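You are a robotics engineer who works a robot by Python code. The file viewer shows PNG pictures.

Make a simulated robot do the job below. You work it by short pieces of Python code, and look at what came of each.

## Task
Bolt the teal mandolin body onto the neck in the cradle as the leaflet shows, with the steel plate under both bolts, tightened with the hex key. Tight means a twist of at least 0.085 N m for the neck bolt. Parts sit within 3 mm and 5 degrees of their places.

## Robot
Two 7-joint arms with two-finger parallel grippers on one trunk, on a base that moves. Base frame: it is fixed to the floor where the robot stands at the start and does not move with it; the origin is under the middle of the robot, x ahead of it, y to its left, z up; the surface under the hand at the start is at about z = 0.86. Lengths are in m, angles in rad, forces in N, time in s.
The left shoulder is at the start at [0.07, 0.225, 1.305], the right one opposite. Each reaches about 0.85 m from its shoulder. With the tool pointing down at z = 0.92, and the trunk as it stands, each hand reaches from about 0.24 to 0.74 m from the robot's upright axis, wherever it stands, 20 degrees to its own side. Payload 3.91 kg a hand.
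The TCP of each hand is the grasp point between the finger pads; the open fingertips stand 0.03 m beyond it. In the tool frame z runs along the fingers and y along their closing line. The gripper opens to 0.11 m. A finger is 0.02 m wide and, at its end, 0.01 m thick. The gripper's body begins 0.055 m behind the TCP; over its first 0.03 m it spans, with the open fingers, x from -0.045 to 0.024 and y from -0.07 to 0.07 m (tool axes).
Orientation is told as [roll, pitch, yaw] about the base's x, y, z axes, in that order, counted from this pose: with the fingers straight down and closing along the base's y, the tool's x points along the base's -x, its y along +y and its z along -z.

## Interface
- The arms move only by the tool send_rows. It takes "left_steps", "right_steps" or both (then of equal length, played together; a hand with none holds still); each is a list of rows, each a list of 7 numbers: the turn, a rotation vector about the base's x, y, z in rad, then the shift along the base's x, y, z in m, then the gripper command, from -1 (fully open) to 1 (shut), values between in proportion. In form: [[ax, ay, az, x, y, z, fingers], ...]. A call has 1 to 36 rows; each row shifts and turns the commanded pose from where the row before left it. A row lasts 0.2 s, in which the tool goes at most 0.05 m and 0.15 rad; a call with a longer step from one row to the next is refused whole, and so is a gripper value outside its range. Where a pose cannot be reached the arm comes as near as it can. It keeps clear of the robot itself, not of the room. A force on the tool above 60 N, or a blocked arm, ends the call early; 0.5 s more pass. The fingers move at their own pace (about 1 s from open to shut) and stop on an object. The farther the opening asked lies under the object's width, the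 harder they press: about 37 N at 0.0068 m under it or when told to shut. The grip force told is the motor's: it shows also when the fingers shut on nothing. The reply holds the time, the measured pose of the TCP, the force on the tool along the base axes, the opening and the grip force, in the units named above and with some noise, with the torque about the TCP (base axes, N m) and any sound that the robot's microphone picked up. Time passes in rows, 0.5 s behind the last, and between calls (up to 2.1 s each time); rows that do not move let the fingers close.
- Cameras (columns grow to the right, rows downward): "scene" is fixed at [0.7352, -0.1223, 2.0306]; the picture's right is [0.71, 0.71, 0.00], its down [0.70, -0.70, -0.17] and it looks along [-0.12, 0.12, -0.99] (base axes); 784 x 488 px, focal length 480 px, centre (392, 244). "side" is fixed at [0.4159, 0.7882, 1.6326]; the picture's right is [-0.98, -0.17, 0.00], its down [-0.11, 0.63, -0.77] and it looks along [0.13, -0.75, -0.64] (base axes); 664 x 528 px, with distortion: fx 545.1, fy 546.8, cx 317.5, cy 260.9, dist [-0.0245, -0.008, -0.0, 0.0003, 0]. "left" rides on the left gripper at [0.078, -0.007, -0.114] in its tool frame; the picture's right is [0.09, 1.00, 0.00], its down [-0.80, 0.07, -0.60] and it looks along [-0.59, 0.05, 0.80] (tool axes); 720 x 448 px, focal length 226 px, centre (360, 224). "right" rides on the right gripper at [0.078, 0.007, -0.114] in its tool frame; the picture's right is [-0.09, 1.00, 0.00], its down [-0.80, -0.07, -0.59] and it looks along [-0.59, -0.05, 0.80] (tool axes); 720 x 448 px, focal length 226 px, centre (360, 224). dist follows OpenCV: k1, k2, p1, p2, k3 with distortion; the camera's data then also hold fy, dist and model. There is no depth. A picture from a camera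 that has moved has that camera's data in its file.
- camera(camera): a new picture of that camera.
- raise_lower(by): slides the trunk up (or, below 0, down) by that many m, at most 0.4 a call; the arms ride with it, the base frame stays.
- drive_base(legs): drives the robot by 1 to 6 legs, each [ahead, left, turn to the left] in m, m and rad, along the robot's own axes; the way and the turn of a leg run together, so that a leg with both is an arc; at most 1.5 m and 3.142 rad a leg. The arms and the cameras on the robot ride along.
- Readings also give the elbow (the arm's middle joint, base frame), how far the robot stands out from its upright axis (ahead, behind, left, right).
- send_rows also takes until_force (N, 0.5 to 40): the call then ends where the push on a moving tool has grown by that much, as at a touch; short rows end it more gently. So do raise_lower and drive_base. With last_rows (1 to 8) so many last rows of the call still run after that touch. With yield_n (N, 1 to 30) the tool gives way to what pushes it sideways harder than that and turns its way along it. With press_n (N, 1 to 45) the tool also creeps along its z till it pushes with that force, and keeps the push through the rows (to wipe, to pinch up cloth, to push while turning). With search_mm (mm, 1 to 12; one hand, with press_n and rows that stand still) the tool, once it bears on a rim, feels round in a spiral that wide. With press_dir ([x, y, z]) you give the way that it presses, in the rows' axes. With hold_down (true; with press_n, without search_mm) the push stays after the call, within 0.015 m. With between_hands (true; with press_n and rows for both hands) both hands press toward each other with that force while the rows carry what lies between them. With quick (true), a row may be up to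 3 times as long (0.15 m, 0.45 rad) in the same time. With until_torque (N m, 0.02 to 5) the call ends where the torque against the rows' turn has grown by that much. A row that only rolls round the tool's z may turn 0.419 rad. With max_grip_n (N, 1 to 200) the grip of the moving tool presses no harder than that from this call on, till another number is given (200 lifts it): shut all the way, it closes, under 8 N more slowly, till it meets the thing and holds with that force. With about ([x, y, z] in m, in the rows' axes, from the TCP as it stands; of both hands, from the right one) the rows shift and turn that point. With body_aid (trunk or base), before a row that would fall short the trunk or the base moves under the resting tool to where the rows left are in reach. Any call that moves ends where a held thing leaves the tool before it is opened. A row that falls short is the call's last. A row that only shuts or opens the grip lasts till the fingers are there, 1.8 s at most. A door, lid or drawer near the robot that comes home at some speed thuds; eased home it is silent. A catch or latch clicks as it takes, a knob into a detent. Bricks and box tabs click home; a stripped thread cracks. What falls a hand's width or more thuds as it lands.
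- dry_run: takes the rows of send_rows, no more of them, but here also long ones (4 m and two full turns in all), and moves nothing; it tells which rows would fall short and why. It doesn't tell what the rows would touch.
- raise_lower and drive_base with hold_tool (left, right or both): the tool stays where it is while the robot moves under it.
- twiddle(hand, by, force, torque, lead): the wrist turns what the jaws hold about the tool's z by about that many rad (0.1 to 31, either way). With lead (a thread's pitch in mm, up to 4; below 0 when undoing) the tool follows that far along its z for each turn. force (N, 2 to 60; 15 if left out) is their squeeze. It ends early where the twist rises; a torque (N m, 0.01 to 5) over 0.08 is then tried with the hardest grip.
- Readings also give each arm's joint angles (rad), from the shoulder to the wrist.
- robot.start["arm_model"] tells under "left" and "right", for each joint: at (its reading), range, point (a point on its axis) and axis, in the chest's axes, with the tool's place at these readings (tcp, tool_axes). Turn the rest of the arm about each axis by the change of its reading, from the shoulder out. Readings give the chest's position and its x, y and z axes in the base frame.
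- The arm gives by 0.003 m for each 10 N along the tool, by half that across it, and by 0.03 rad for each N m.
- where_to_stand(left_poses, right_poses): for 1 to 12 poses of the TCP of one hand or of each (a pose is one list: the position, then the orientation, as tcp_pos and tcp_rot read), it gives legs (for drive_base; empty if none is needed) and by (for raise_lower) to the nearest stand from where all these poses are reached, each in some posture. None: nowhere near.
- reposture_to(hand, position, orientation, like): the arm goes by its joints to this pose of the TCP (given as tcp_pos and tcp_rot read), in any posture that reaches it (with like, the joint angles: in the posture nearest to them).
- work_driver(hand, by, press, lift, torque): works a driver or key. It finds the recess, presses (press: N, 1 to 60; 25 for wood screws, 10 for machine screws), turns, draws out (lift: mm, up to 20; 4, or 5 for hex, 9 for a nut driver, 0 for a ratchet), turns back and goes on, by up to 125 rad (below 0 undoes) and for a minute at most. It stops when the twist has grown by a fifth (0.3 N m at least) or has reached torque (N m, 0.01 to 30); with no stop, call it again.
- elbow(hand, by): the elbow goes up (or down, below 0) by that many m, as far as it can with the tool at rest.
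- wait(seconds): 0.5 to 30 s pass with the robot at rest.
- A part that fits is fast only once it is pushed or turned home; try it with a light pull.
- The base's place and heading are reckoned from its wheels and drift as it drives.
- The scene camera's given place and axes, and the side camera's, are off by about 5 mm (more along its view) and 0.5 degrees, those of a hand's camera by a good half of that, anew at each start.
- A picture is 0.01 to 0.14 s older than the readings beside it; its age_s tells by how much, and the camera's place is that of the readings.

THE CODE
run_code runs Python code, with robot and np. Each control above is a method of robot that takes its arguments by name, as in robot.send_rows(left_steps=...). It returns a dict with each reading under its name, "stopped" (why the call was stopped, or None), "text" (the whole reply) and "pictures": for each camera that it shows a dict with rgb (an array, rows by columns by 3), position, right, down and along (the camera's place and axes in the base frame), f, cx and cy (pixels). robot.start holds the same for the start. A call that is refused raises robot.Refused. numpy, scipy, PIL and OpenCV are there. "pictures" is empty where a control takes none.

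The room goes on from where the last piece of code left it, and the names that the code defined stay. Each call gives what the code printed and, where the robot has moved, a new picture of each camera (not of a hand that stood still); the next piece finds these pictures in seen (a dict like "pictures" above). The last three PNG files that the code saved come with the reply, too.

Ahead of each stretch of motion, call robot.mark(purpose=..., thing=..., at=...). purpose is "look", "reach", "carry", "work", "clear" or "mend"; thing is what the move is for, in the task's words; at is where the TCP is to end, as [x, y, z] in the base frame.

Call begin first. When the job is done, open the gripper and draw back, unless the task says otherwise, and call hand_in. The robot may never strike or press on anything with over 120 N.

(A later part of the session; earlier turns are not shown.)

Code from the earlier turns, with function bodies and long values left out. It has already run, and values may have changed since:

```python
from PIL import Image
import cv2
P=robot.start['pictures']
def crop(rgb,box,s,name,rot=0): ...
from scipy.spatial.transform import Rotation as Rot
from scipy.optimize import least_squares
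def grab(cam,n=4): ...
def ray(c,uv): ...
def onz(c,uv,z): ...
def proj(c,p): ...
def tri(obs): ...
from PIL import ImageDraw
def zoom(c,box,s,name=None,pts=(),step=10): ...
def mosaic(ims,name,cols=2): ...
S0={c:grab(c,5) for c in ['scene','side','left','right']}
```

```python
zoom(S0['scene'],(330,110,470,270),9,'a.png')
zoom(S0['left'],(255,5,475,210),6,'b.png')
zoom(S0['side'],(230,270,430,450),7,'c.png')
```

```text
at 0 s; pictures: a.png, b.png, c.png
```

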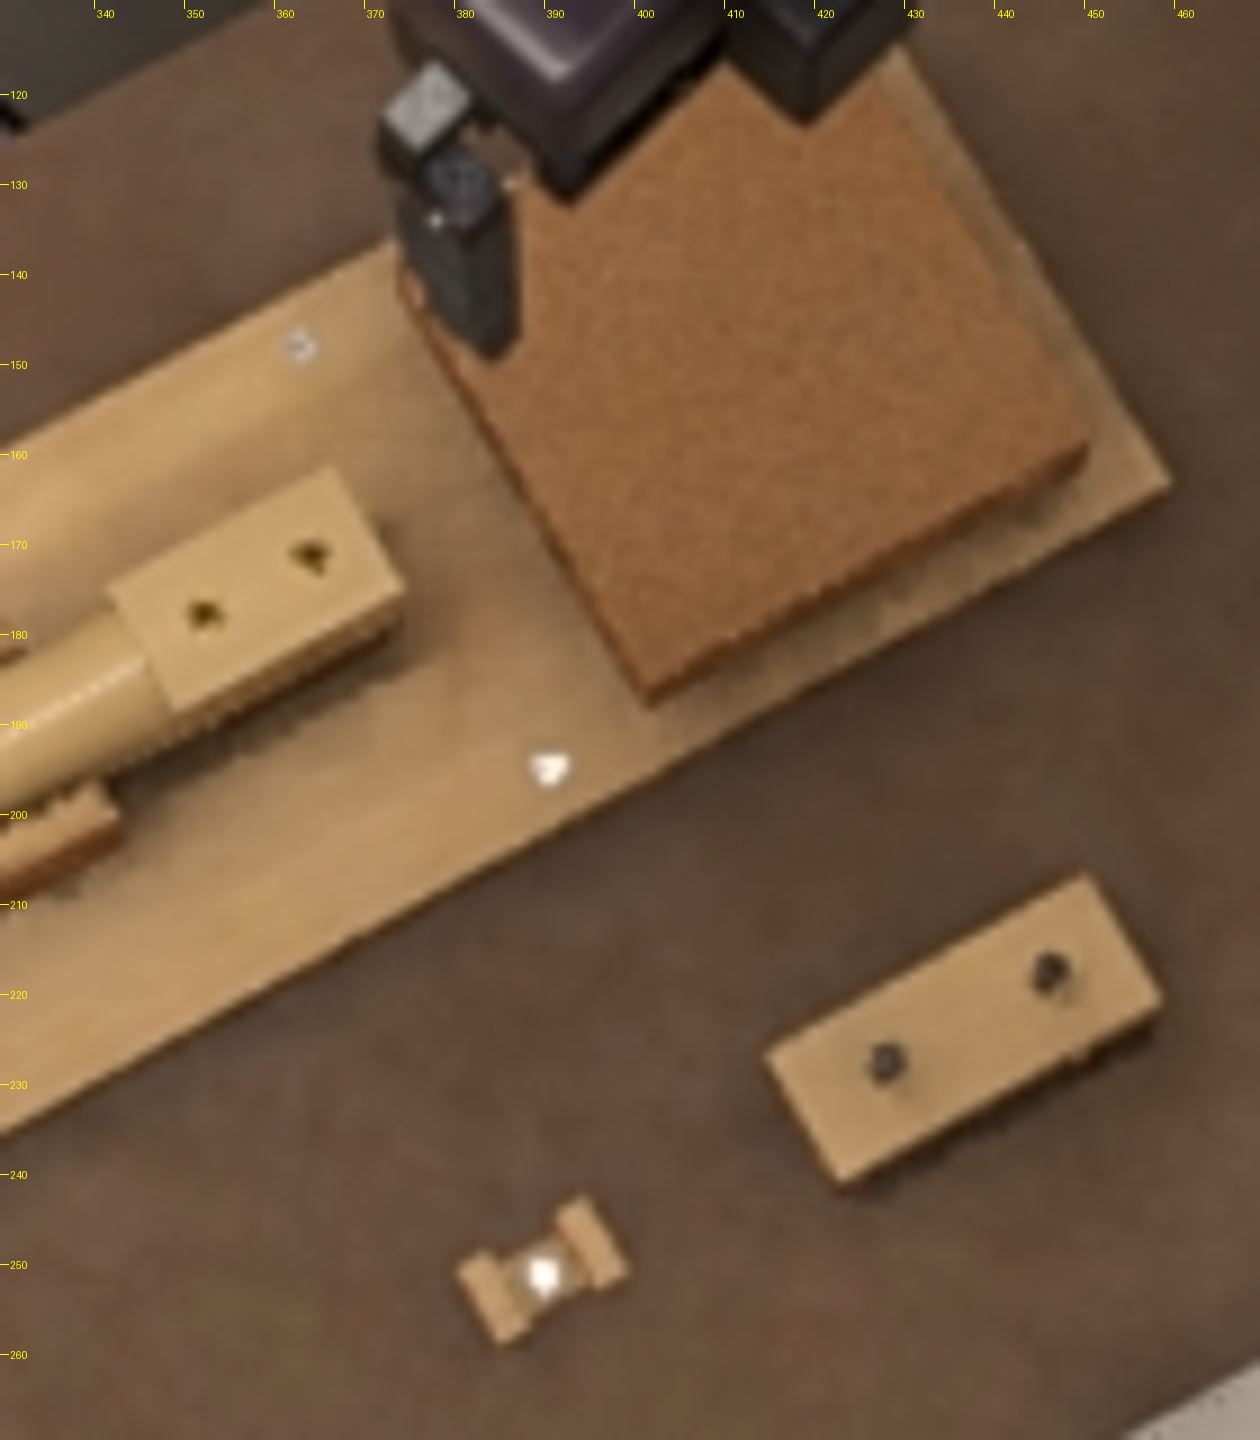

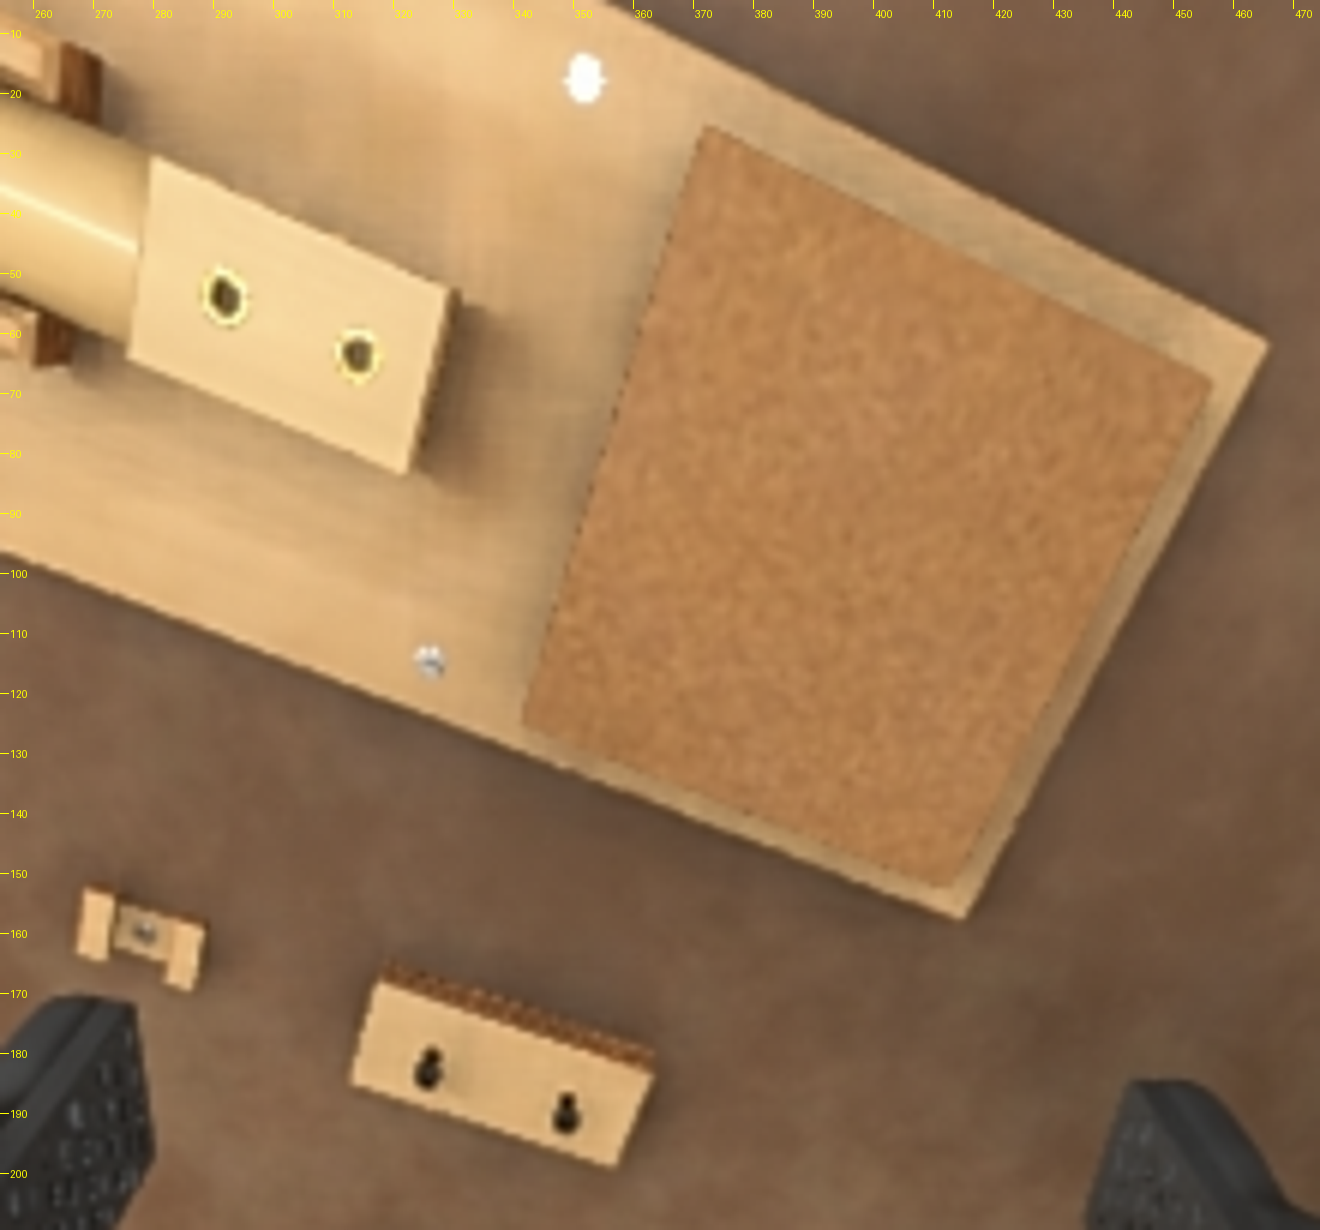

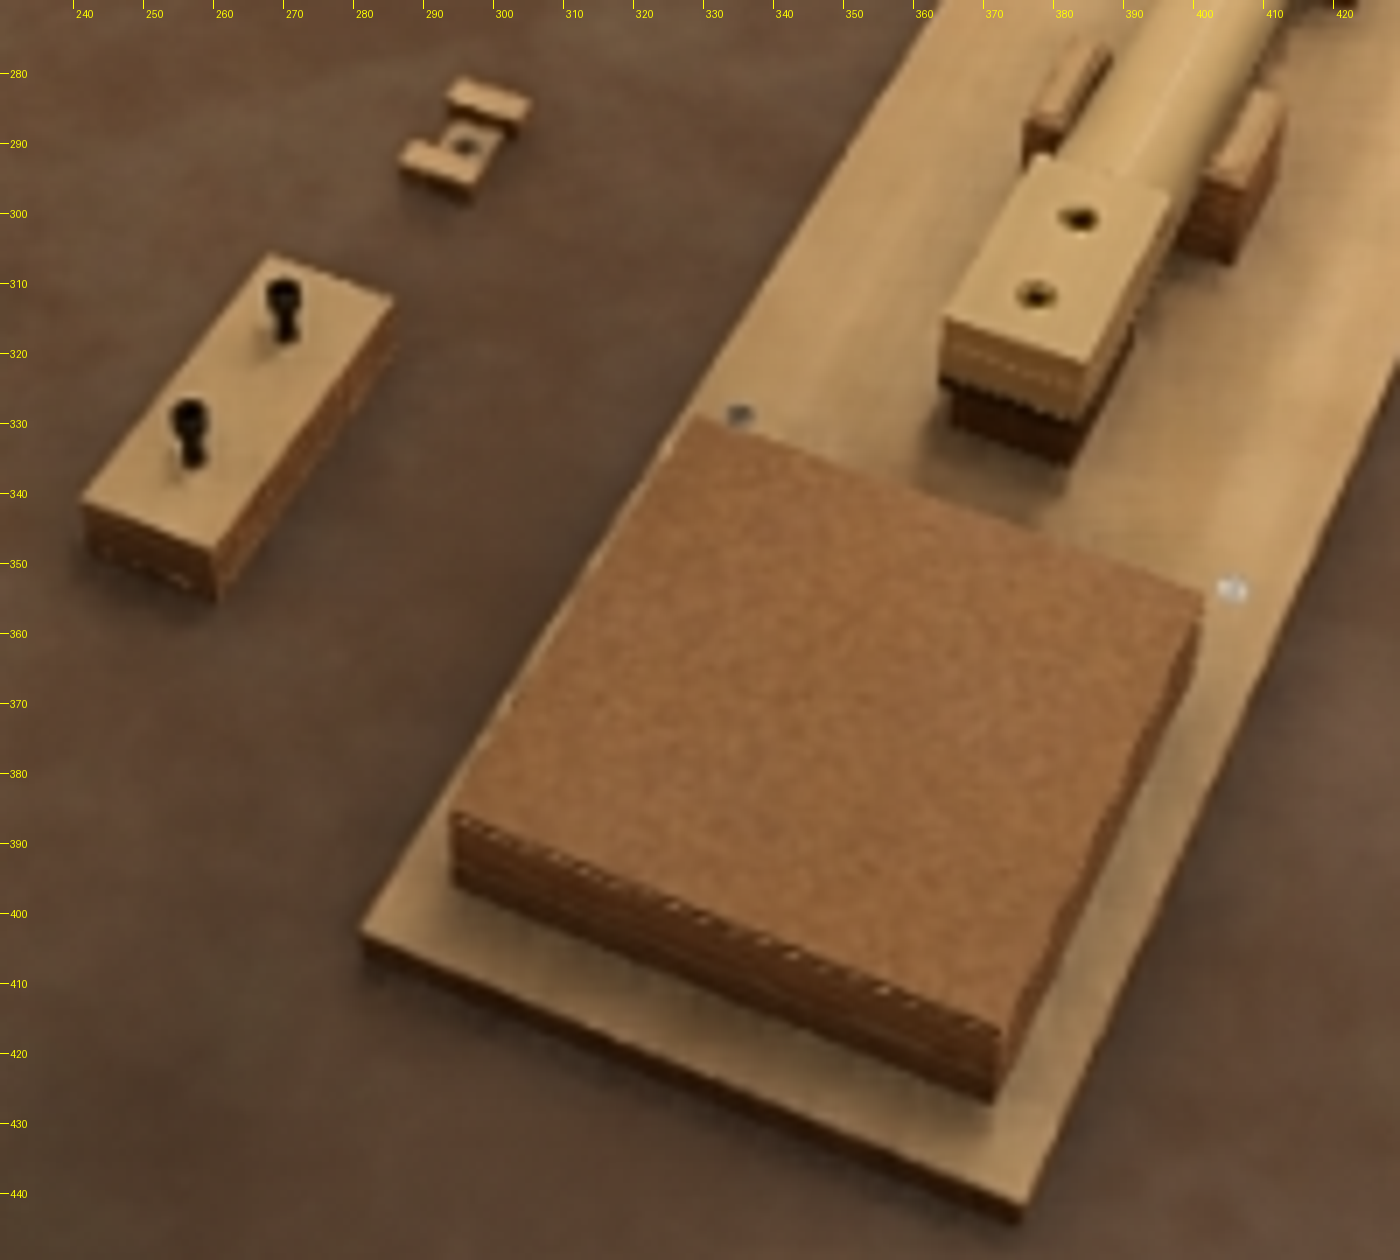

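```python
zoom(S0['scene'],(190,200,390,430),6,'a.png')
mosaic([zoom(S0['left'],(0,0,190,250),4),zoom(S0['right'],(245,0,445,250),4)],'b.png')
zoom(S0['side'],(220,140,490,270),5,'c.png')
```

```text
at 0 s; pictures: a.png, b.png, c.png
```

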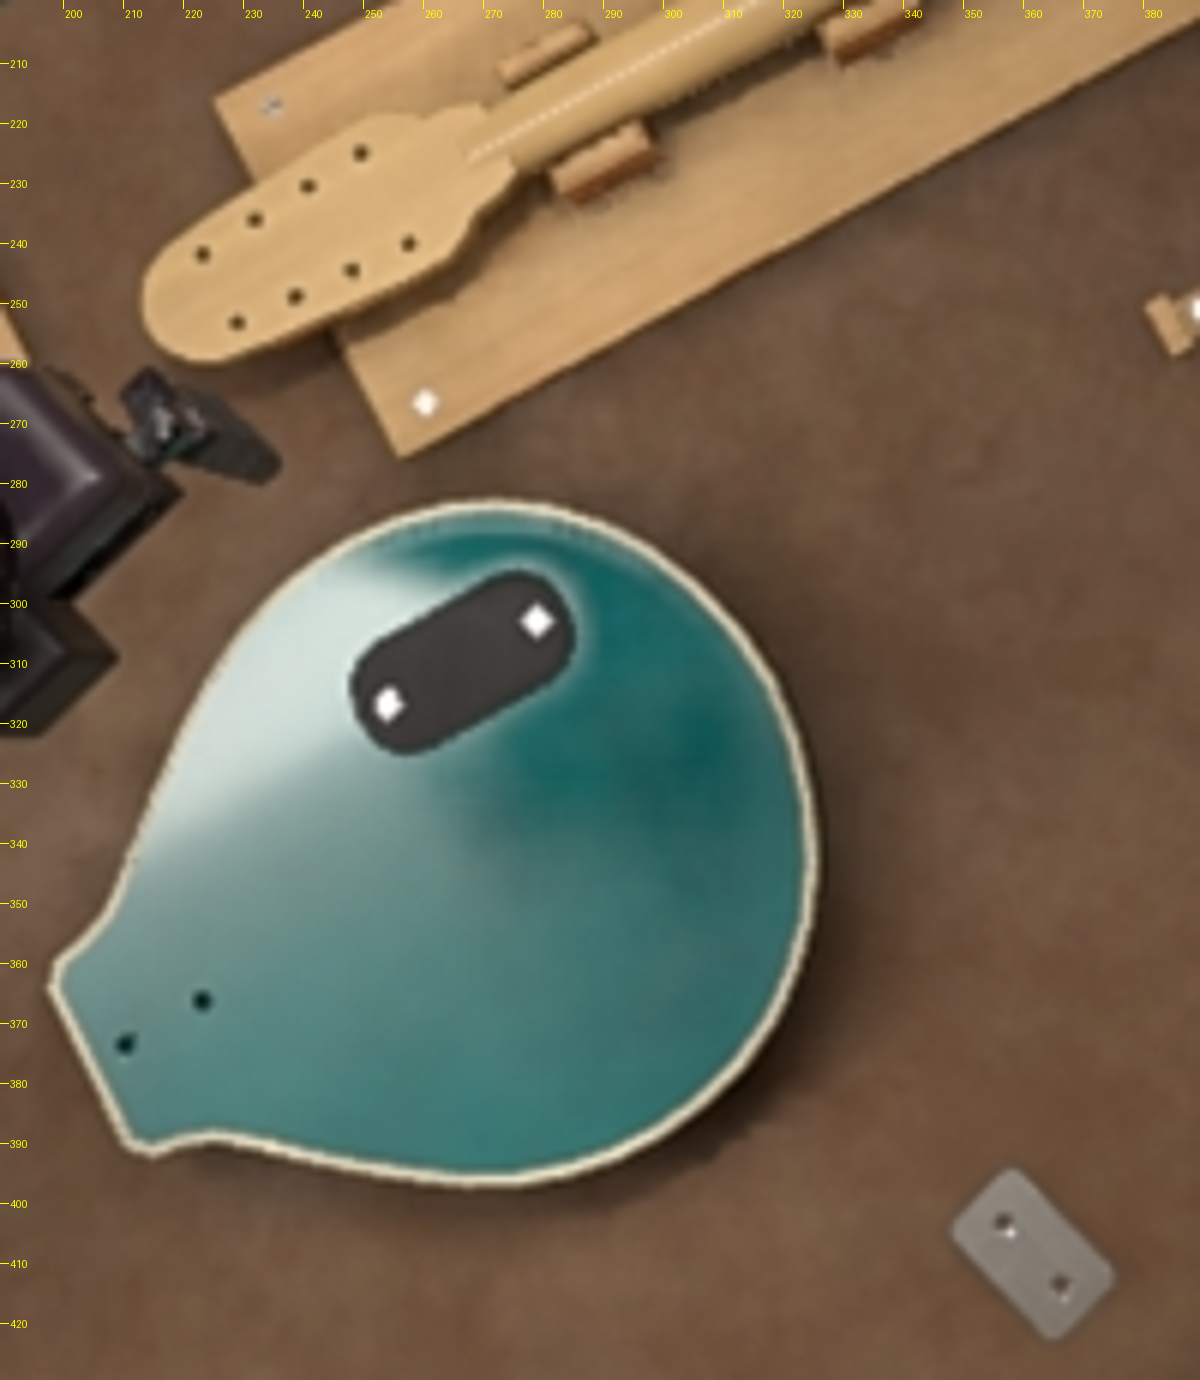

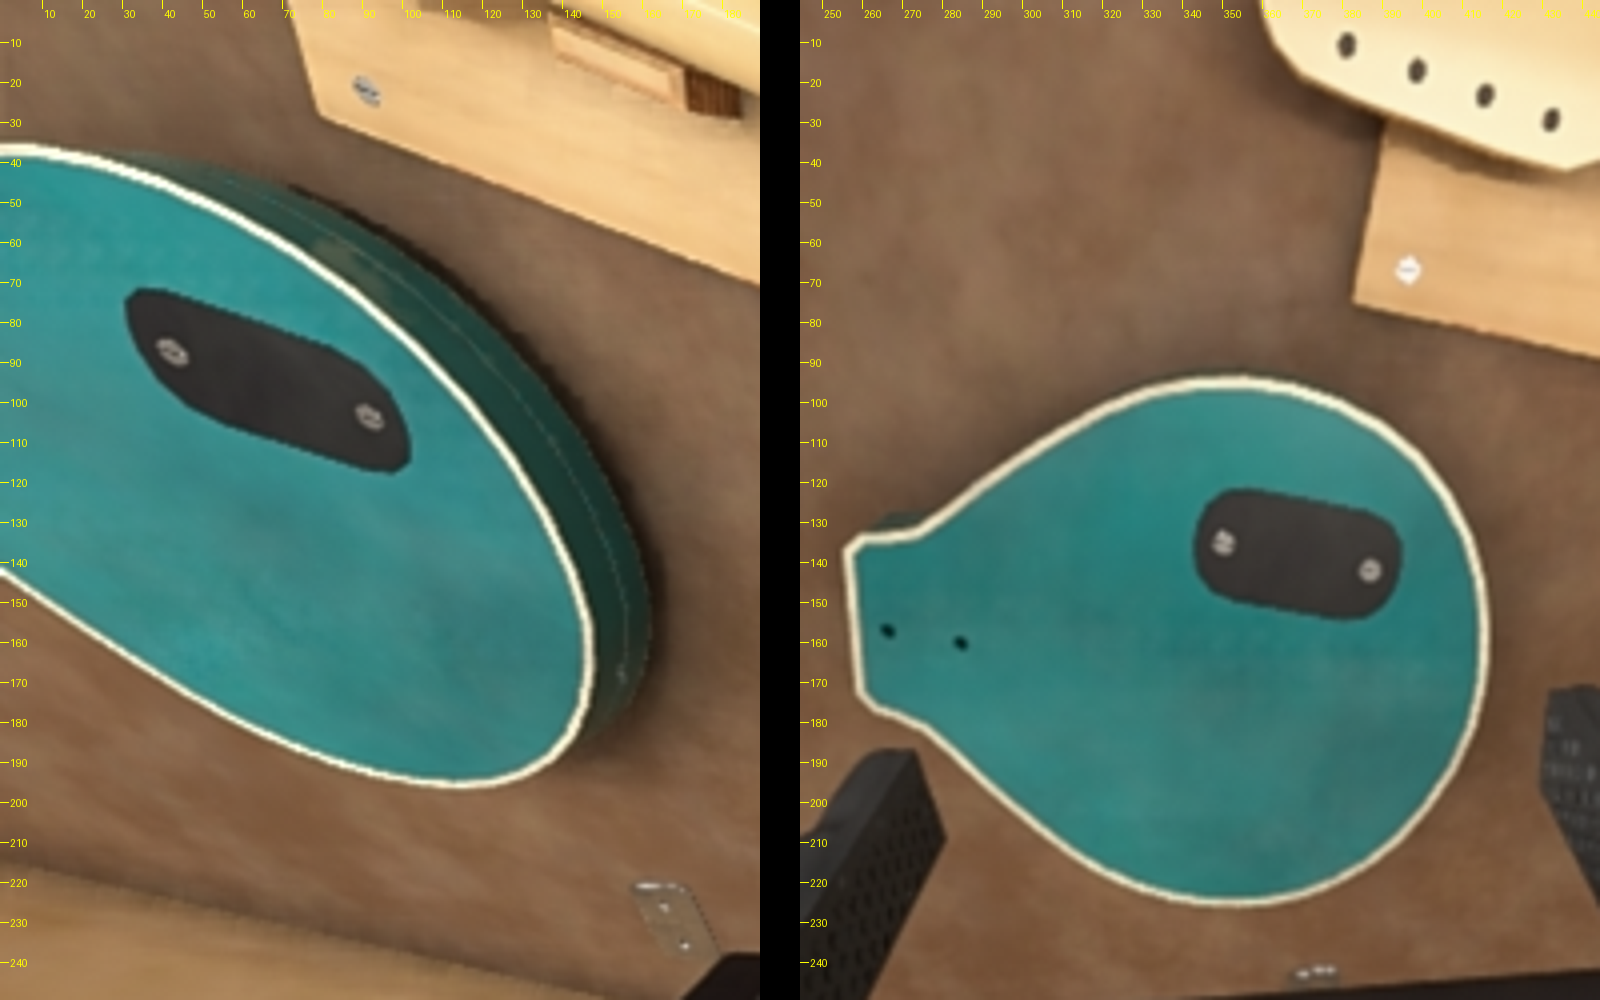

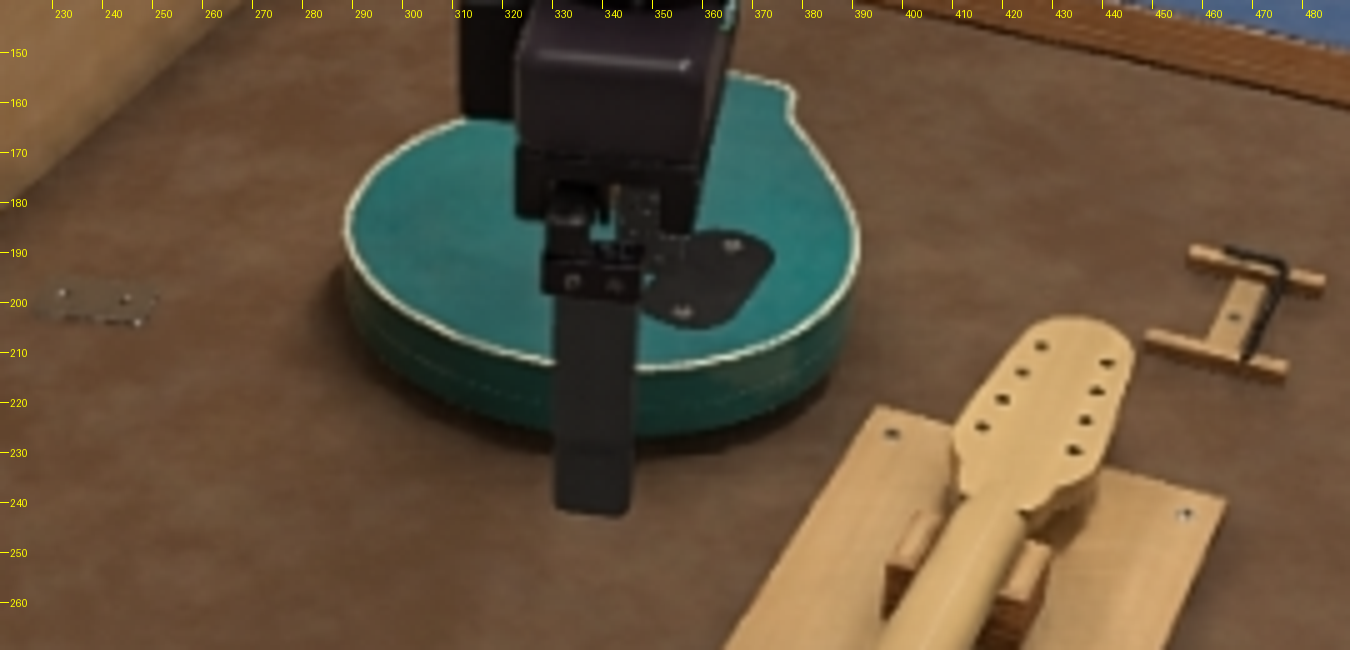

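```python
def Z(box0,s): return lambda x,y:(box0[0]+x/s,box0[1]+y/s)
sc1=Z((330,110),9); l1=Z((255,5),6); sd1=Z((230,270),7); sc2=Z((190,200),6); l2=Z((0,0),4); r2=Z((245-200,0),4); sd2=Z((220,140),5); r1=Z((240,0),3)
sc3=Z((145-60,230),12); sd3=Z((435,175),12)
OBS={
'N1':{'scene':sc1(204,613),'left':l1(225,296),'side':sd1(1079,218),'right':r1(1138,164)},
'N2':{'scene':sc1(311,555),'left':l1(358,354),'side':sd1(1036,295),'right':r1(1196,180)},
'heelA':{'scene':sc1(106,587),'left':l1(152,154),'side':sd1(1171,196),'right':r1(1135,100)},
'heelB':{'scene':sc1(331,465),'left':l1(449,289),'side':sd1(1087,364),'right':r1(1264,134)},
'heelC':{'scene':sc1(406,587),'left':l1(406,476),'side':sd1(943,316),'right':r1(1190,238)},
'heelD':{'scene':sc1(176,712),'left':l1(126,357),'side':sd1(1036,153),'right':r1(1067,206)},
'scrA':{'scene':sc1(301,345),'left':l1(585,78),'side':sd1(1232,589),'right':r1(1285,14)},
'scrB':{'scene':sc1(549,768),'left':l1(430,661),'side':sd1(740,414),'right':r1(1056,333)},
'scrC':{'scene':sc2(425,402),'left':l2(366,91),'side':sd2(892,434),'right':r2(1408,270)},
'scrD':{'scene':sc2(271,105),'side':sd2(1185,514)},
'brdC':{'scene':sc2(401,459),'left':l2(320,116),'side':sd2(876,404),'right':r2(1352,302)},
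'brdD':{'scene':sc2(213,100),'side':sd2(1227,499)},
'brdB':{'scene':sc1(1173,484),'left':l1(964,921),'side':sd1(358,930),'right':r1(1296,417)},
'brdA':{'left':l1(1271,343),'side':sd1(1027,1205)},
'corkA':{'left':l1(706,123),'side':sd1(1205,595)},
'corkB':{'left':l1(1215,380),'side':sd1(1001,1026)},
'corkC':{'scene':sc1(1089,440),'left':l1(949,888),'side':sd1(449,811),'right':r1(1351,400)},
'corkD':{'scene':sc1(649,688),'left':l1(521,722),'side':sd1(697,412)},
'rest':{'scene':sc1(544,1275),'left':l1(144,933),'side':sd1(466,147),'right':r1(826,498)},
'blkA':{'scene':sc1(764,1056),'left':l1(379,980),'side':sd1(395,298),'right':r1(964,501)},
'blkB':{'scene':sc1(1086,872),'left':l1(655,1073),'side':sd1(216,548),'right':r1(1092,524)},
'blkC':{'scene':sc1(1164,998),'left':l1(616,1169),'side':sd1(79,498),'right':r1(1050,577)},
'blkD':{'scene':sc1(841,1183),'left':l1(349,1083),'side':sd1(270,252),'right':r1(924,554)},
'bolt1':{'scene':sc1(886,1063),'left':l1(428,1076),'side':sd1(284,294),'right':r1(993,543)},
'bolt2':{'scene':sc1(1050,972),'left':l1(566,1120),'side':sd1(190,415),'right':r1(1059,555)},
'cov1':{'scene':sc2(388,704),'left':l2(172,352),'side':sd2(732,245),'right':r2(1223,542)},
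'cov2':{'scene':sc2(537,621),'left':l2(369,417),'side':sd2(682,312),'right':r2(1370,570)},
'B1':{'scene':sc2(125,1044),'right':r2(887,631)},
'B2':{'scene':sc2(202,1001),'right':r2(961,643)},
'h1':{'scene':sc2(237,322),'right':r2(1347,45),'side':sd2(1041,346)},
'h2':{'scene':sc2(295,296),'right':r2(1417,70),'side':sd2(1022,372)},
'h3':{'scene':sc2(352,270),'right':r2(1485,95),'side':sd2(1002,399)},
'h4':{'scene':sc2(409,243),'right':r2(1551,120),'side':sd2(982,426)},
'krest':{'scene':sc3(1069,377),'side':sd3(382,341)},
'ktip':{'scene':sc3(1228,185),'side':sd3(407,441)},
'P1':{'scene':sc2(1004,1223),'side':sd2(126,301),'left':l2(664,904)},
'P2':{'scene':sc2(1061,1285),'side':sd2(63,295),'left':l2(685,943)},
}
def adj(c,x):
    # x: rotvec (cam axes), shift (cam axes)
    M=np.stack([c['right'],c['down'],c['along']],1)
    U,_,Vt=np.linalg.svd(M); M=U@Vt
    M2=M@Rot.from_rotvec(x[:3]).as_matrix()
    q=dict(c); q['right'],q['down'],q['along']=M2.T; q['position']=np.array(c['position'])+M@x[3:6]
    return q
cams=['scene','side','left','right']
names=list(OBS)
X0=np.array([tri([(S0[c],uv) for c,uv in OBS[n].items()])[0] for n in names])
def res(x):
    C={c:adj(S0[c],x[6*i:6*i+6]) for i,c in enumerate(cams)}
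    X=x[24:].reshape(-1,3); r=[]
    for n,p in zip(names,X):
        for c,uv in OBS[n].items(): r+=list((proj(C[c],p)-uv)/0.3)
    for i,c in enumerate(cams):
        k=1 if i<2 else .55
        r+=list(x[6*i:6*i+3]/(0.006*k))+list(x[6*i+3:6*i+6]/(np.array([.004,.004,.007])*k))
    D=dict(zip(names,X))
    for g in (['scrA','scrB','scrC','scrD'],['brdA','brdB','brdC','brdD'],['corkA','corkB','corkC','corkD'],['cov1','cov2','B1','B2']):
        z=np.array([D[n][2] for n in g]); r+=list((z-z.mean())/0.0005)
    return np.array(r)
sol=least_squares(res,np.r_[np.zeros(24),X0.ravel()],loss='soft_l1',x_scale=0.001)
CORR={c:sol.x[6*i:6*i+6] for i,c in enumerate(cams)}
print(CORR)
W=dict(zip(names,sol.x[24:].reshape(-1,3)))
C0={c:adj(S0[c],CORR[c]) for c in cams}
for n in names: print(n,W[n],{c:np.round(proj(C0[c],W[n])-uv,1).tolist() for c,uv in OBS[n].items()})
```

```text
{'scene': array([-0.0035, -0.0095,  0.0002, -0.0009,  0.0018,  0.0043]), 'side': array([-0.0026, -0.0006, -0.0025,  0.0014,  0.0007, -0.0115]), 'left': array([ 0.0008, -0.0009,  0.0007, -0.0005, -0.0012,  0.0026]), 'right': array([-0.0027,  0.0037,  0.0079,  0.0006,  0.0019, -0.0027])}
N1 [0.4178 0.0463 0.9161] {'scene': [0.2, 0.1], 'left': [-0.1, -0.1], 'side': [0.1, 0.0], 'right': [0.0, 0.1]}
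N2 [0.4265 0.0774 0.9162] {'scene': [0.2, 0.2], 'left': [-0.0, 0.1], 'side': [0.1, 0.0], 'right': [0.0, -0.1]}
heelA [0.3933 0.0321 0.9152] {'scene': [-0.2, 0.2], 'left': [0.1, 0.1], 'side': [0.4, -0.0], 'right': [0.0, 0.1]}
heelB [0.4115 0.0991 0.9152] {'scene': [0.0, -0.1], 'left': [-0.1, -0.3], 'side': [-0.1, 0.1], 'right': [0.0, 0.2]}
heelC [0.4506 0.089  0.9164] {'scene': [0.1, 0.1], 'left': [0.1, -0.0], 'side': [-0.2, -0.3], 'right': [-0.0, -0.4]}
heelD [0.4318 0.0216 0.9157] {'scene': [0.1, 0.2], 'left': [0.2, -0.1], 'side': [0.0, -0.3], 'right': [-0.0, -0.0]}
scrA [0.3671 0.1272 0.8682] {'scene': [0.1, 0.1], 'left': [-0.1, 0.1], 'side': [0.1, -0.1], 'right': [0.1, -0.0]}
scrB [0.5028 0.0895 0.8685] {'scene': [-0.1, -0.0], 'left': [0.1, 0.0], 'side': [0.1, 0.0], 'right': [-0.0, 0.1]}
scrC [ 0.4063 -0.2603  0.8686] {'scene': [0.1, 0.1], 'left': [0.1, -0.1], 'side': [-0.1, -0.1], 'right': [-0.1, -0.1]}
scrD [ 0.27   -0.2224  0.8686] {'scene': [-0.0, 0.1], 'side': [0.0, 0.1]}
brdC [ 0.4155 -0.283   0.8679] {'scene': [-0.1, -0.2], 'left': [-0.1, -0.0], 'side': [-0.1, 0.2], 'right': [0.0, 0.1]}
brdD [ 0.2508 -0.238   0.868 ] {'scene': [-0.1, -0.0], 'side': [-0.1, 0.1]}
brdB [0.5683 0.2704 0.868 ] {'scene': [0.0, -0.1], 'left': [0.1, -0.0], 'side': [-0.1, -0.1], 'right': [-0.1, -0.2]}
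brdA [0.4035 0.3156 0.8679] {'left': [0.0, -0.3], 'side': [-0.4, -0.0]}
corkA [0.3756 0.157  0.899 ] {'left': [0.1, 0.0], 'side': [0.1, -0.1]}
corkB [0.4133 0.2918 0.8995] {'left': [-0.2, 0.0], 'side': [0.0, 0.3]}
corkC [0.5481 0.2545 0.899 ] {'scene': [0.5, -0.5], 'left': [0.1, 0.2], 'side': [0.1, -0.3], 'right': [-0.1, -0.2]}
corkD [0.5109 0.119  0.8991] {'scene': [-0.4, -0.5], 'left': [-0.1, 0.1], 'side': [-0.1, 0.1]}
rest [ 0.6004 -0.0101  0.86  ] {'scene': [-0.1, -0.3], 'left': [0.4, 0.2], 'side': [0.0, -0.2], 'right': [-0.3, -0.0]}
blkA [0.603  0.0724 0.8778] {'scene': [0.1, -0.1], 'left': [-0.3, 0.1], 'side': [0.0, 0.1], 'right': [0.0, -0.0]}
blkB [0.6291 0.1696 0.8778] {'scene': [-0.3, 0.3], 'left': [-0.4, -0.0], 'side': [-0.1, 0.3], 'right': [0.4, 0.1]}
blkC [0.6687 0.1596 0.8791] {'scene': [0.0, 0.1], 'left': [-0.0, -0.1], 'side': [-0.0, -0.0], 'right': [0.1, -0.0]}
blkD [0.6419 0.0614 0.8782] {'scene': [-0.2, 0.1], 'left': [-0.1, -0.2], 'side': [-0.2, 0.1], 'right': [0.1, 0.2]}
bolt1 [0.6291 0.0913 0.8937] {'scene': [0.0, -0.1], 'left': [-0.1, -0.1], 'side': [0.1, 0.1], 'right': [0.0, 0.3]}
bolt2 [0.6422 0.1399 0.8945] {'scene': [-0.1, -0.3], 'left': [-0.0, 0.2], 'side': [0.2, 0.2], 'right': [-0.1, 0.3]}
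cov1 [ 0.4939 -0.3443  0.9107] {'scene': [-0.1, 0.0], 'left': [-0.0, -0.1], 'side': [0.0, -0.0], 'right': [0.1, 0.1]}
cov2 [ 0.5112 -0.2819  0.9108] {'scene': [0.0, -0.1], 'left': [0.0, 0.0], 'side': [-0.0, -0.1], 'right': [-0.0, -0.1]}
B1 [ 0.518  -0.4999  0.9109] {'scene': [0.0, 0.2], 'right': [0.1, -0.2]}
B2 [ 0.5266 -0.4685  0.9109] {'scene': [0.1, 0.1], 'right': [-0.0, -0.1]}
h1 [ 0.342  -0.2863  0.9092] {'scene': [0.2, -0.0], 'right': [-0.1, -0.0], 'side': [0.0, -0.1]}
h2 [ 0.3502 -0.2634  0.9092] {'scene': [0.0, -0.1], 'right': [-0.0, 0.0], 'side': [0.0, -0.0]}
h3 [ 0.3585 -0.2405  0.9091] {'scene': [0.1, -0.0], 'right': [-0.0, 0.0], 'side': [0.1, -0.0]}
h4 [ 0.3669 -0.2177  0.9092] {'scene': [0.1, 0.2], 'right': [0.0, -0.1], 'side': [0.0, -0.0]}
krest [ 0.2414 -0.4033  0.8594] {'scene': [-0.1, -0.1], 'side': [-0.2, 0.1]}
ktip [ 0.2392 -0.352   0.8695] {'scene': [-0.0, -0.0], 'side': [-0.0, 0.0]}
P1 [ 0.8002 -0.3193  0.8578] {'scene': [-0.2, -0.0], 'side': [-0.1, -0.0], 'left': [0.1, 0.0]}
P2 [ 0.8331 -0.3196  0.8573] {'scene': [0.0, 0.1], 'side': [0.2, -0.0], 'left': [0.1, 0.1]}
at 0 s; pictures: none, as the robot has not moved
```

```python
def ortho(c,z,center,ang,size,res_=0.0005):
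    # picture with right = a, up = b
    a=np.array([np.cos(ang),np.sin(ang),0]); b=np.array([-np.sin(ang),np.cos(ang),0])
    nx,ny=int(size[0]/res_),int(size[1]/res_)
    gx,gy=np.meshgrid((np.arange(nx)+.5)*res_-size[0]/2,size[1]/2-(np.arange(ny)+.5)*res_)
    Pw=np.array([center[0],center[1],z])+gx[...,None]*a+gy[...,None]*b
    uv=proj(c,Pw.reshape(-1,3)).reshape(ny,nx,2)-.5
    return cv2.remap(c['rgb'],uv[...,0].astype(np.float32),uv[...,1].astype(np.float32),cv2.INTER_CUBIC)
def grid(im,size,res_,step=0.01,lab=2,col=(255,255,0),lines=False):
    im=Image.fromarray(im); d=ImageDraw.Draw(im)
    for k in range(-100,101):
        x=(size[0]/2+k*step)/res_; y=(size[1]/2-k*step)/res_
        if 0<=x<im.width:
            d.line([x,0,x,im.height if (lines and k==0) else 6],fill=col)
            if k%lab==0:d.text((x+2,8),'%g'%round(k*step*1000,1),fill=col)
        if 0<=y<im.height:
            d.line([0,y,im.width if (lines and k==0) else 6,y],fill=col)
            if k%lab==0:d.text((8,y-5),'%g'%round(k*step*1000,1),fill=col)
    return im
db=W['B2']-W['B1']; angB=np.arctan2(db[1],db[0]); dn=W['N2']-W['N1']; angN=np.arctan2(dn[1],dn[0])
dd=W['brdB']-W['brdC']; dc=W['cov2']-W['cov1']
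print(np.degrees([angB,angN,np.arctan2(dd[1],dd[0]),np.arctan2(dc[1],dc[0])]),np.linalg.norm(db),np.linalg.norm(dn))
cB=W['B1']+0.14*db/np.linalg.norm(db)
sz=(0.38,0.32)
mosaic([grid(ortho(C0[c],0.9109,cB,angB,sz),sz,0.0005,lines=True) for c in ['scene','right','left','side']],'a.png')
g=lambda c:dict(c,rgb=(255*(c['rgb']/255.)**0.55).astype(np.uint8))
mosaic([zoom(g(S0['side']),(280,170,400,240),8),zoom(g(S0['left']),(60,40,180,200),5)],'b.png')
```

```text
[74.5656 74.3044 74.5592 74.5172] 0.03257696477138285 0.032329787154644386
at 0 s; pictures: a.png, b.png
```

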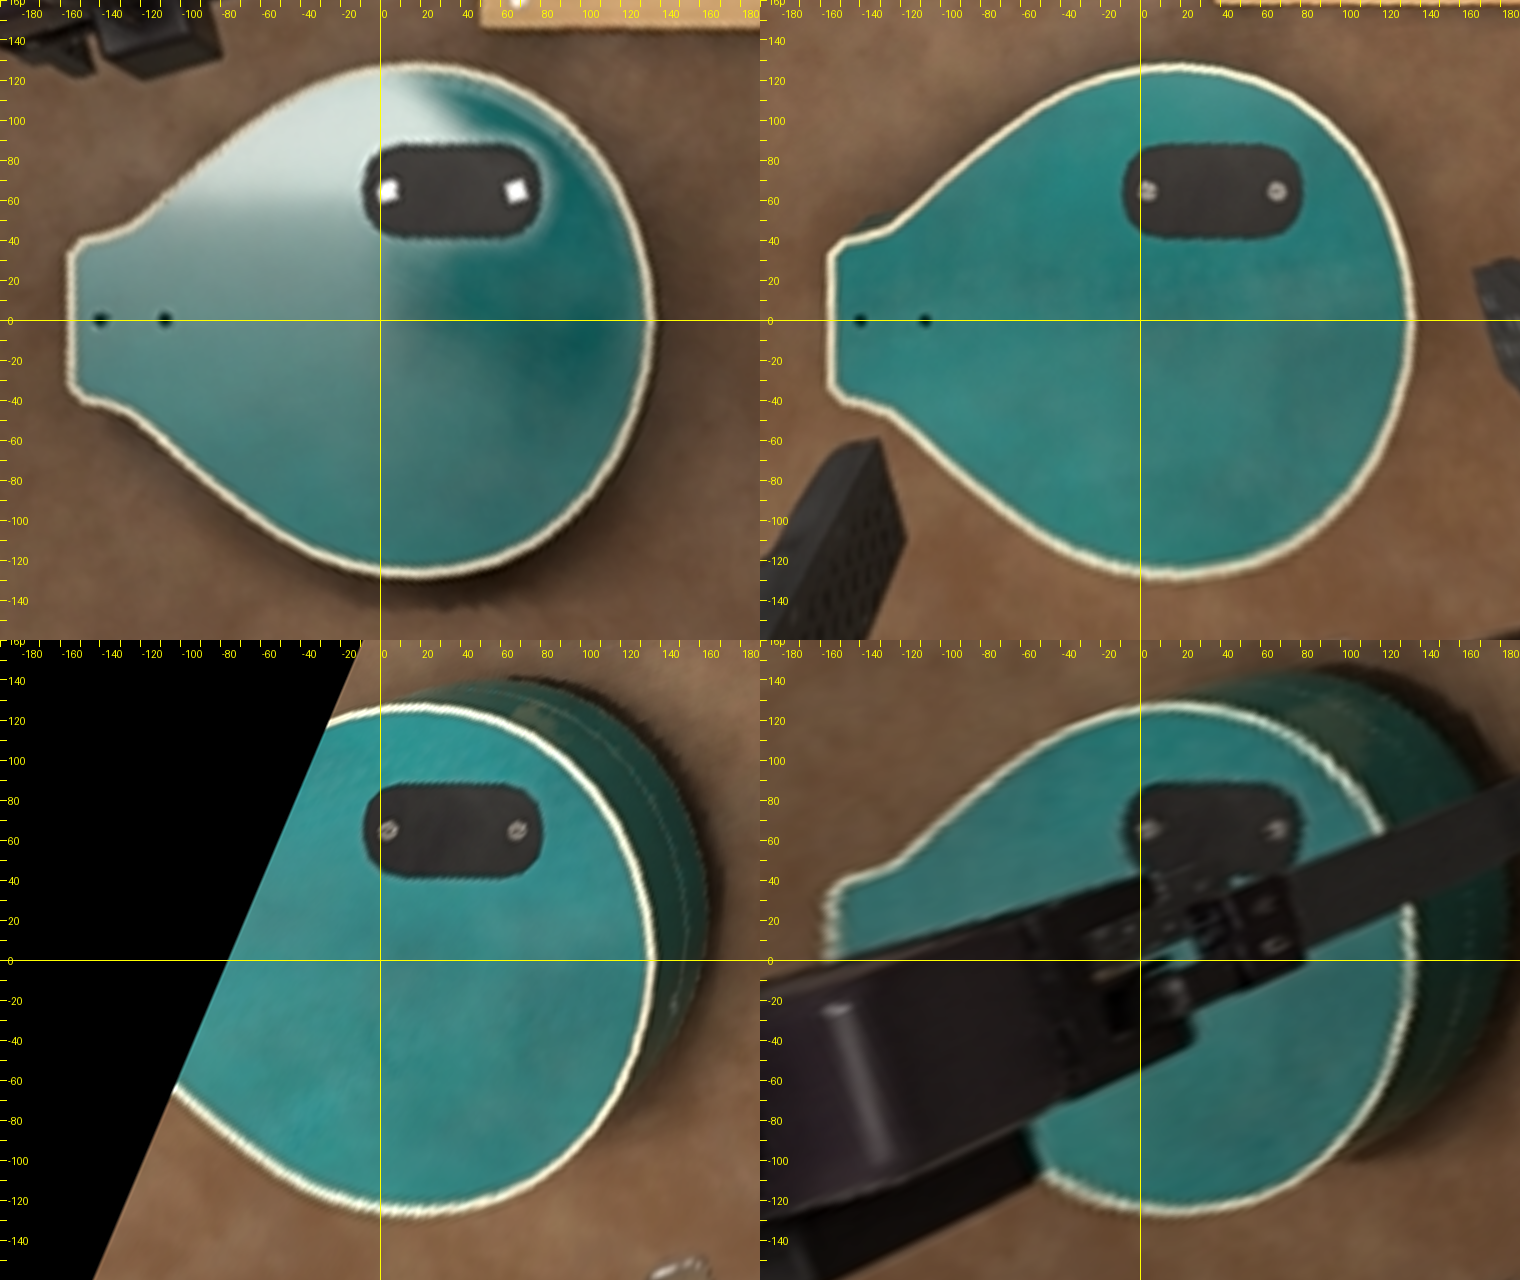

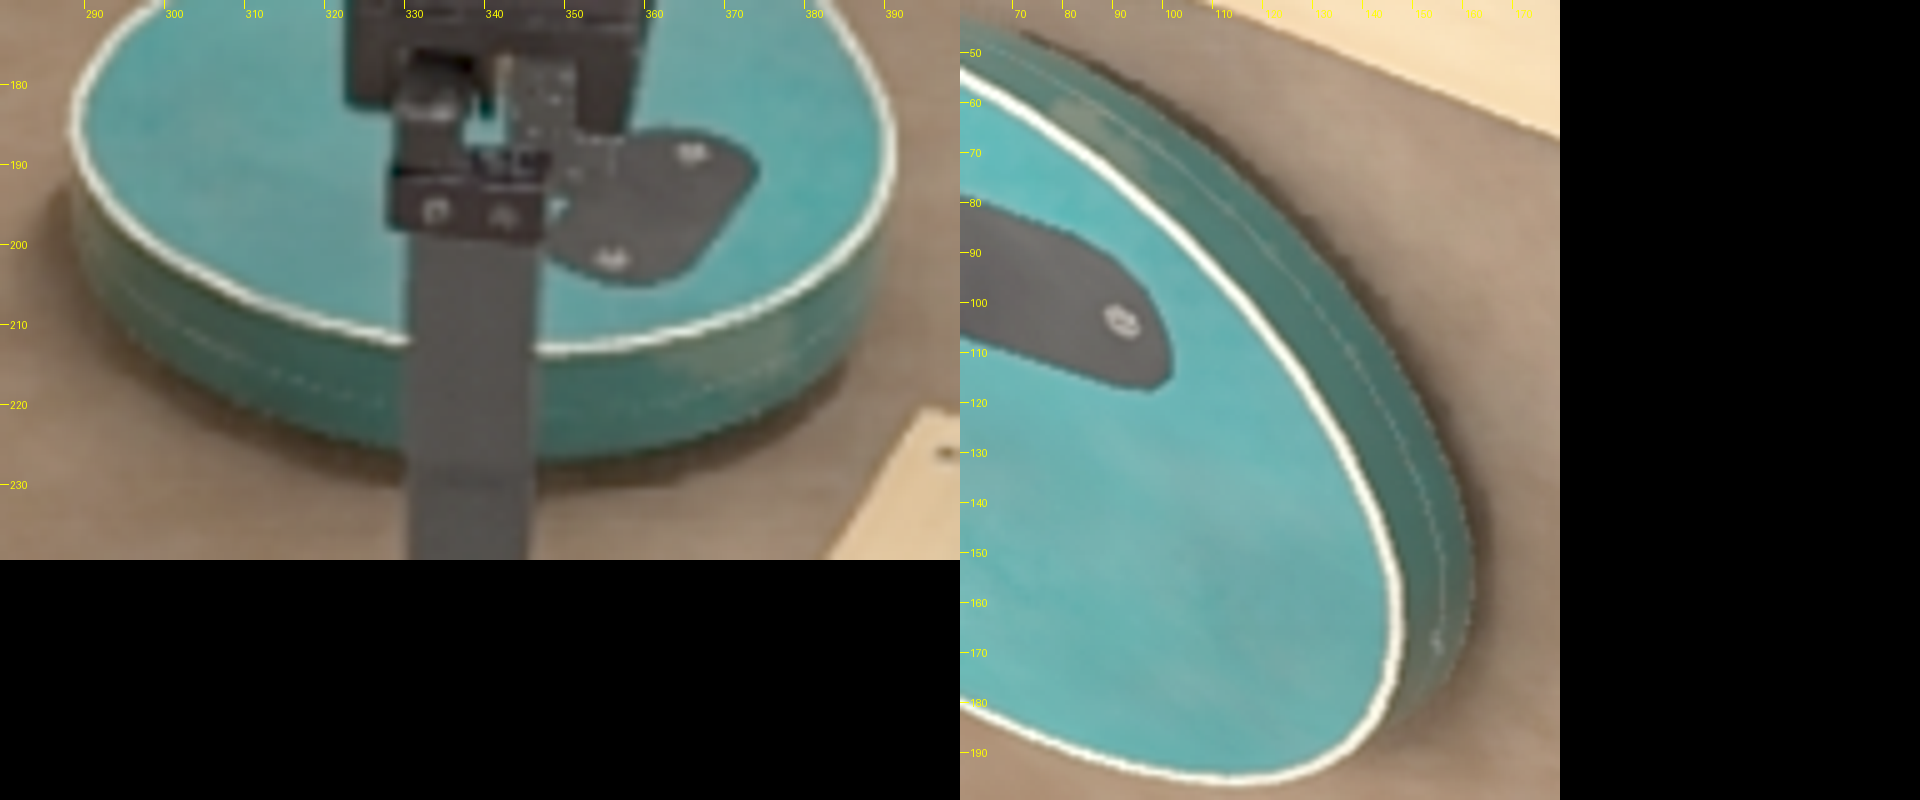

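```python
A_=np.radians(74.55); U=np.array([np.cos(A_),np.sin(A_),0]); V=np.array([np.sin(A_),-np.cos(A_),0]); Zv=np.array([0,0,1.])
def uvz(p): p=np.asarray(p); return np.array([p@U,p@V,p[2]])
def xyz(u,v,z): return u*U+v*V+z*Zv
for n in ['N1','N2','B1','B2','P1','P2','bolt1','bolt2','ktip','krest','corkA','corkC','brdA','brdC']: print(n,uvz(W[n]))
for px in [(519,27),(350,113),(160,218),(70,277),(163,487),(680,267),(315,487)]: print(px,uvz(onz(C0['scene'],px,0.856)))
for px in [(405,527),(528,170)]: print('side',px,uvz(onz(C0['side'],px,0.856)))
print('leaflet',[uvz(tri([(C0['scene'],a),(C0['side'],b)])[0]) for a,b in [((448,274),(223,302)),((594,190),(70,478)),((505,333),(138,173))]])
gg=lambda c:dict(c,rgb=(255*(c['rgb']/255.)**0.5).astype(np.uint8))
zoom(gg(S0['scene']),(60,0,400,240),4,'a.png',step=20)
zoom(gg(S0['side']),(380,0,664,528),2,'b.png',step=20)
# wall height
for h in (0.032,0.036,0.04): 
    t=W['B1']+0.278*U; print(h,proj(C0['side'],t),proj(C0['side'],t-h*Zv),proj(C0['left'],t),proj(C0['left'],t-h*Zv))
```

```text
N1 [0.1559 0.3903 0.9161]
N2 [0.1882 0.3905 0.9162]
B1 [-0.3439  0.6324  0.9109]
B2 [-0.3113  0.6324  0.9109]
P1 [-0.0946  0.8564  0.8578]
P2 [-0.0861  0.8881  0.8573]
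bolt1 [0.2556 0.582  0.8937]
bolt2 [0.306  0.5817 0.8945]
ktip [-0.2755  0.3243  0.8695]
krest [-0.3245  0.3401  0.8594]
corkA [0.2514 0.3202 0.899 ]
corkC [0.3913 0.4605 0.899 ]
brdA [0.4117 0.3049 0.8679]
brdC [-0.1621  0.4758  0.8679]
(519, 27) [0.7456 0.2243 0.856 ]
(350, 113) [0.2379 0.214  0.856 ]
(160, 218) [-0.3094  0.2226  0.856 ]
(70, 277) [-0.5653  0.2476  0.856 ]
(163, 487) [-0.5699  0.7984  0.856 ]
(680, 267) [0.745 0.963 0.856]
(315, 487) [-0.2665  0.9691  0.856 ]
side (405, 527) [0.5131 0.2215 0.856 ]
side (528, 170) [-0.5694  0.2257  0.856 ]
leaflet [array([0.2451, 0.7   , 0.8612]), array([0.6674, 0.6986, 0.8642]), array([0.2424, 0.8543, 1.1213])]
0.032 [319.1981 210.6764] [319.1496 221.8539] [148.0415 156.1522] [160.454  150.3962]
0.036 [319.1981 210.6764] [319.1436 223.2261] [148.0415 156.1522] [161.904  149.7239]
0.04 [319.1981 210.6764] [319.1377 224.5929] [148.0415 156.1522] [163.333  149.0612]
at 0 s; pictures: a.png, b.png
```

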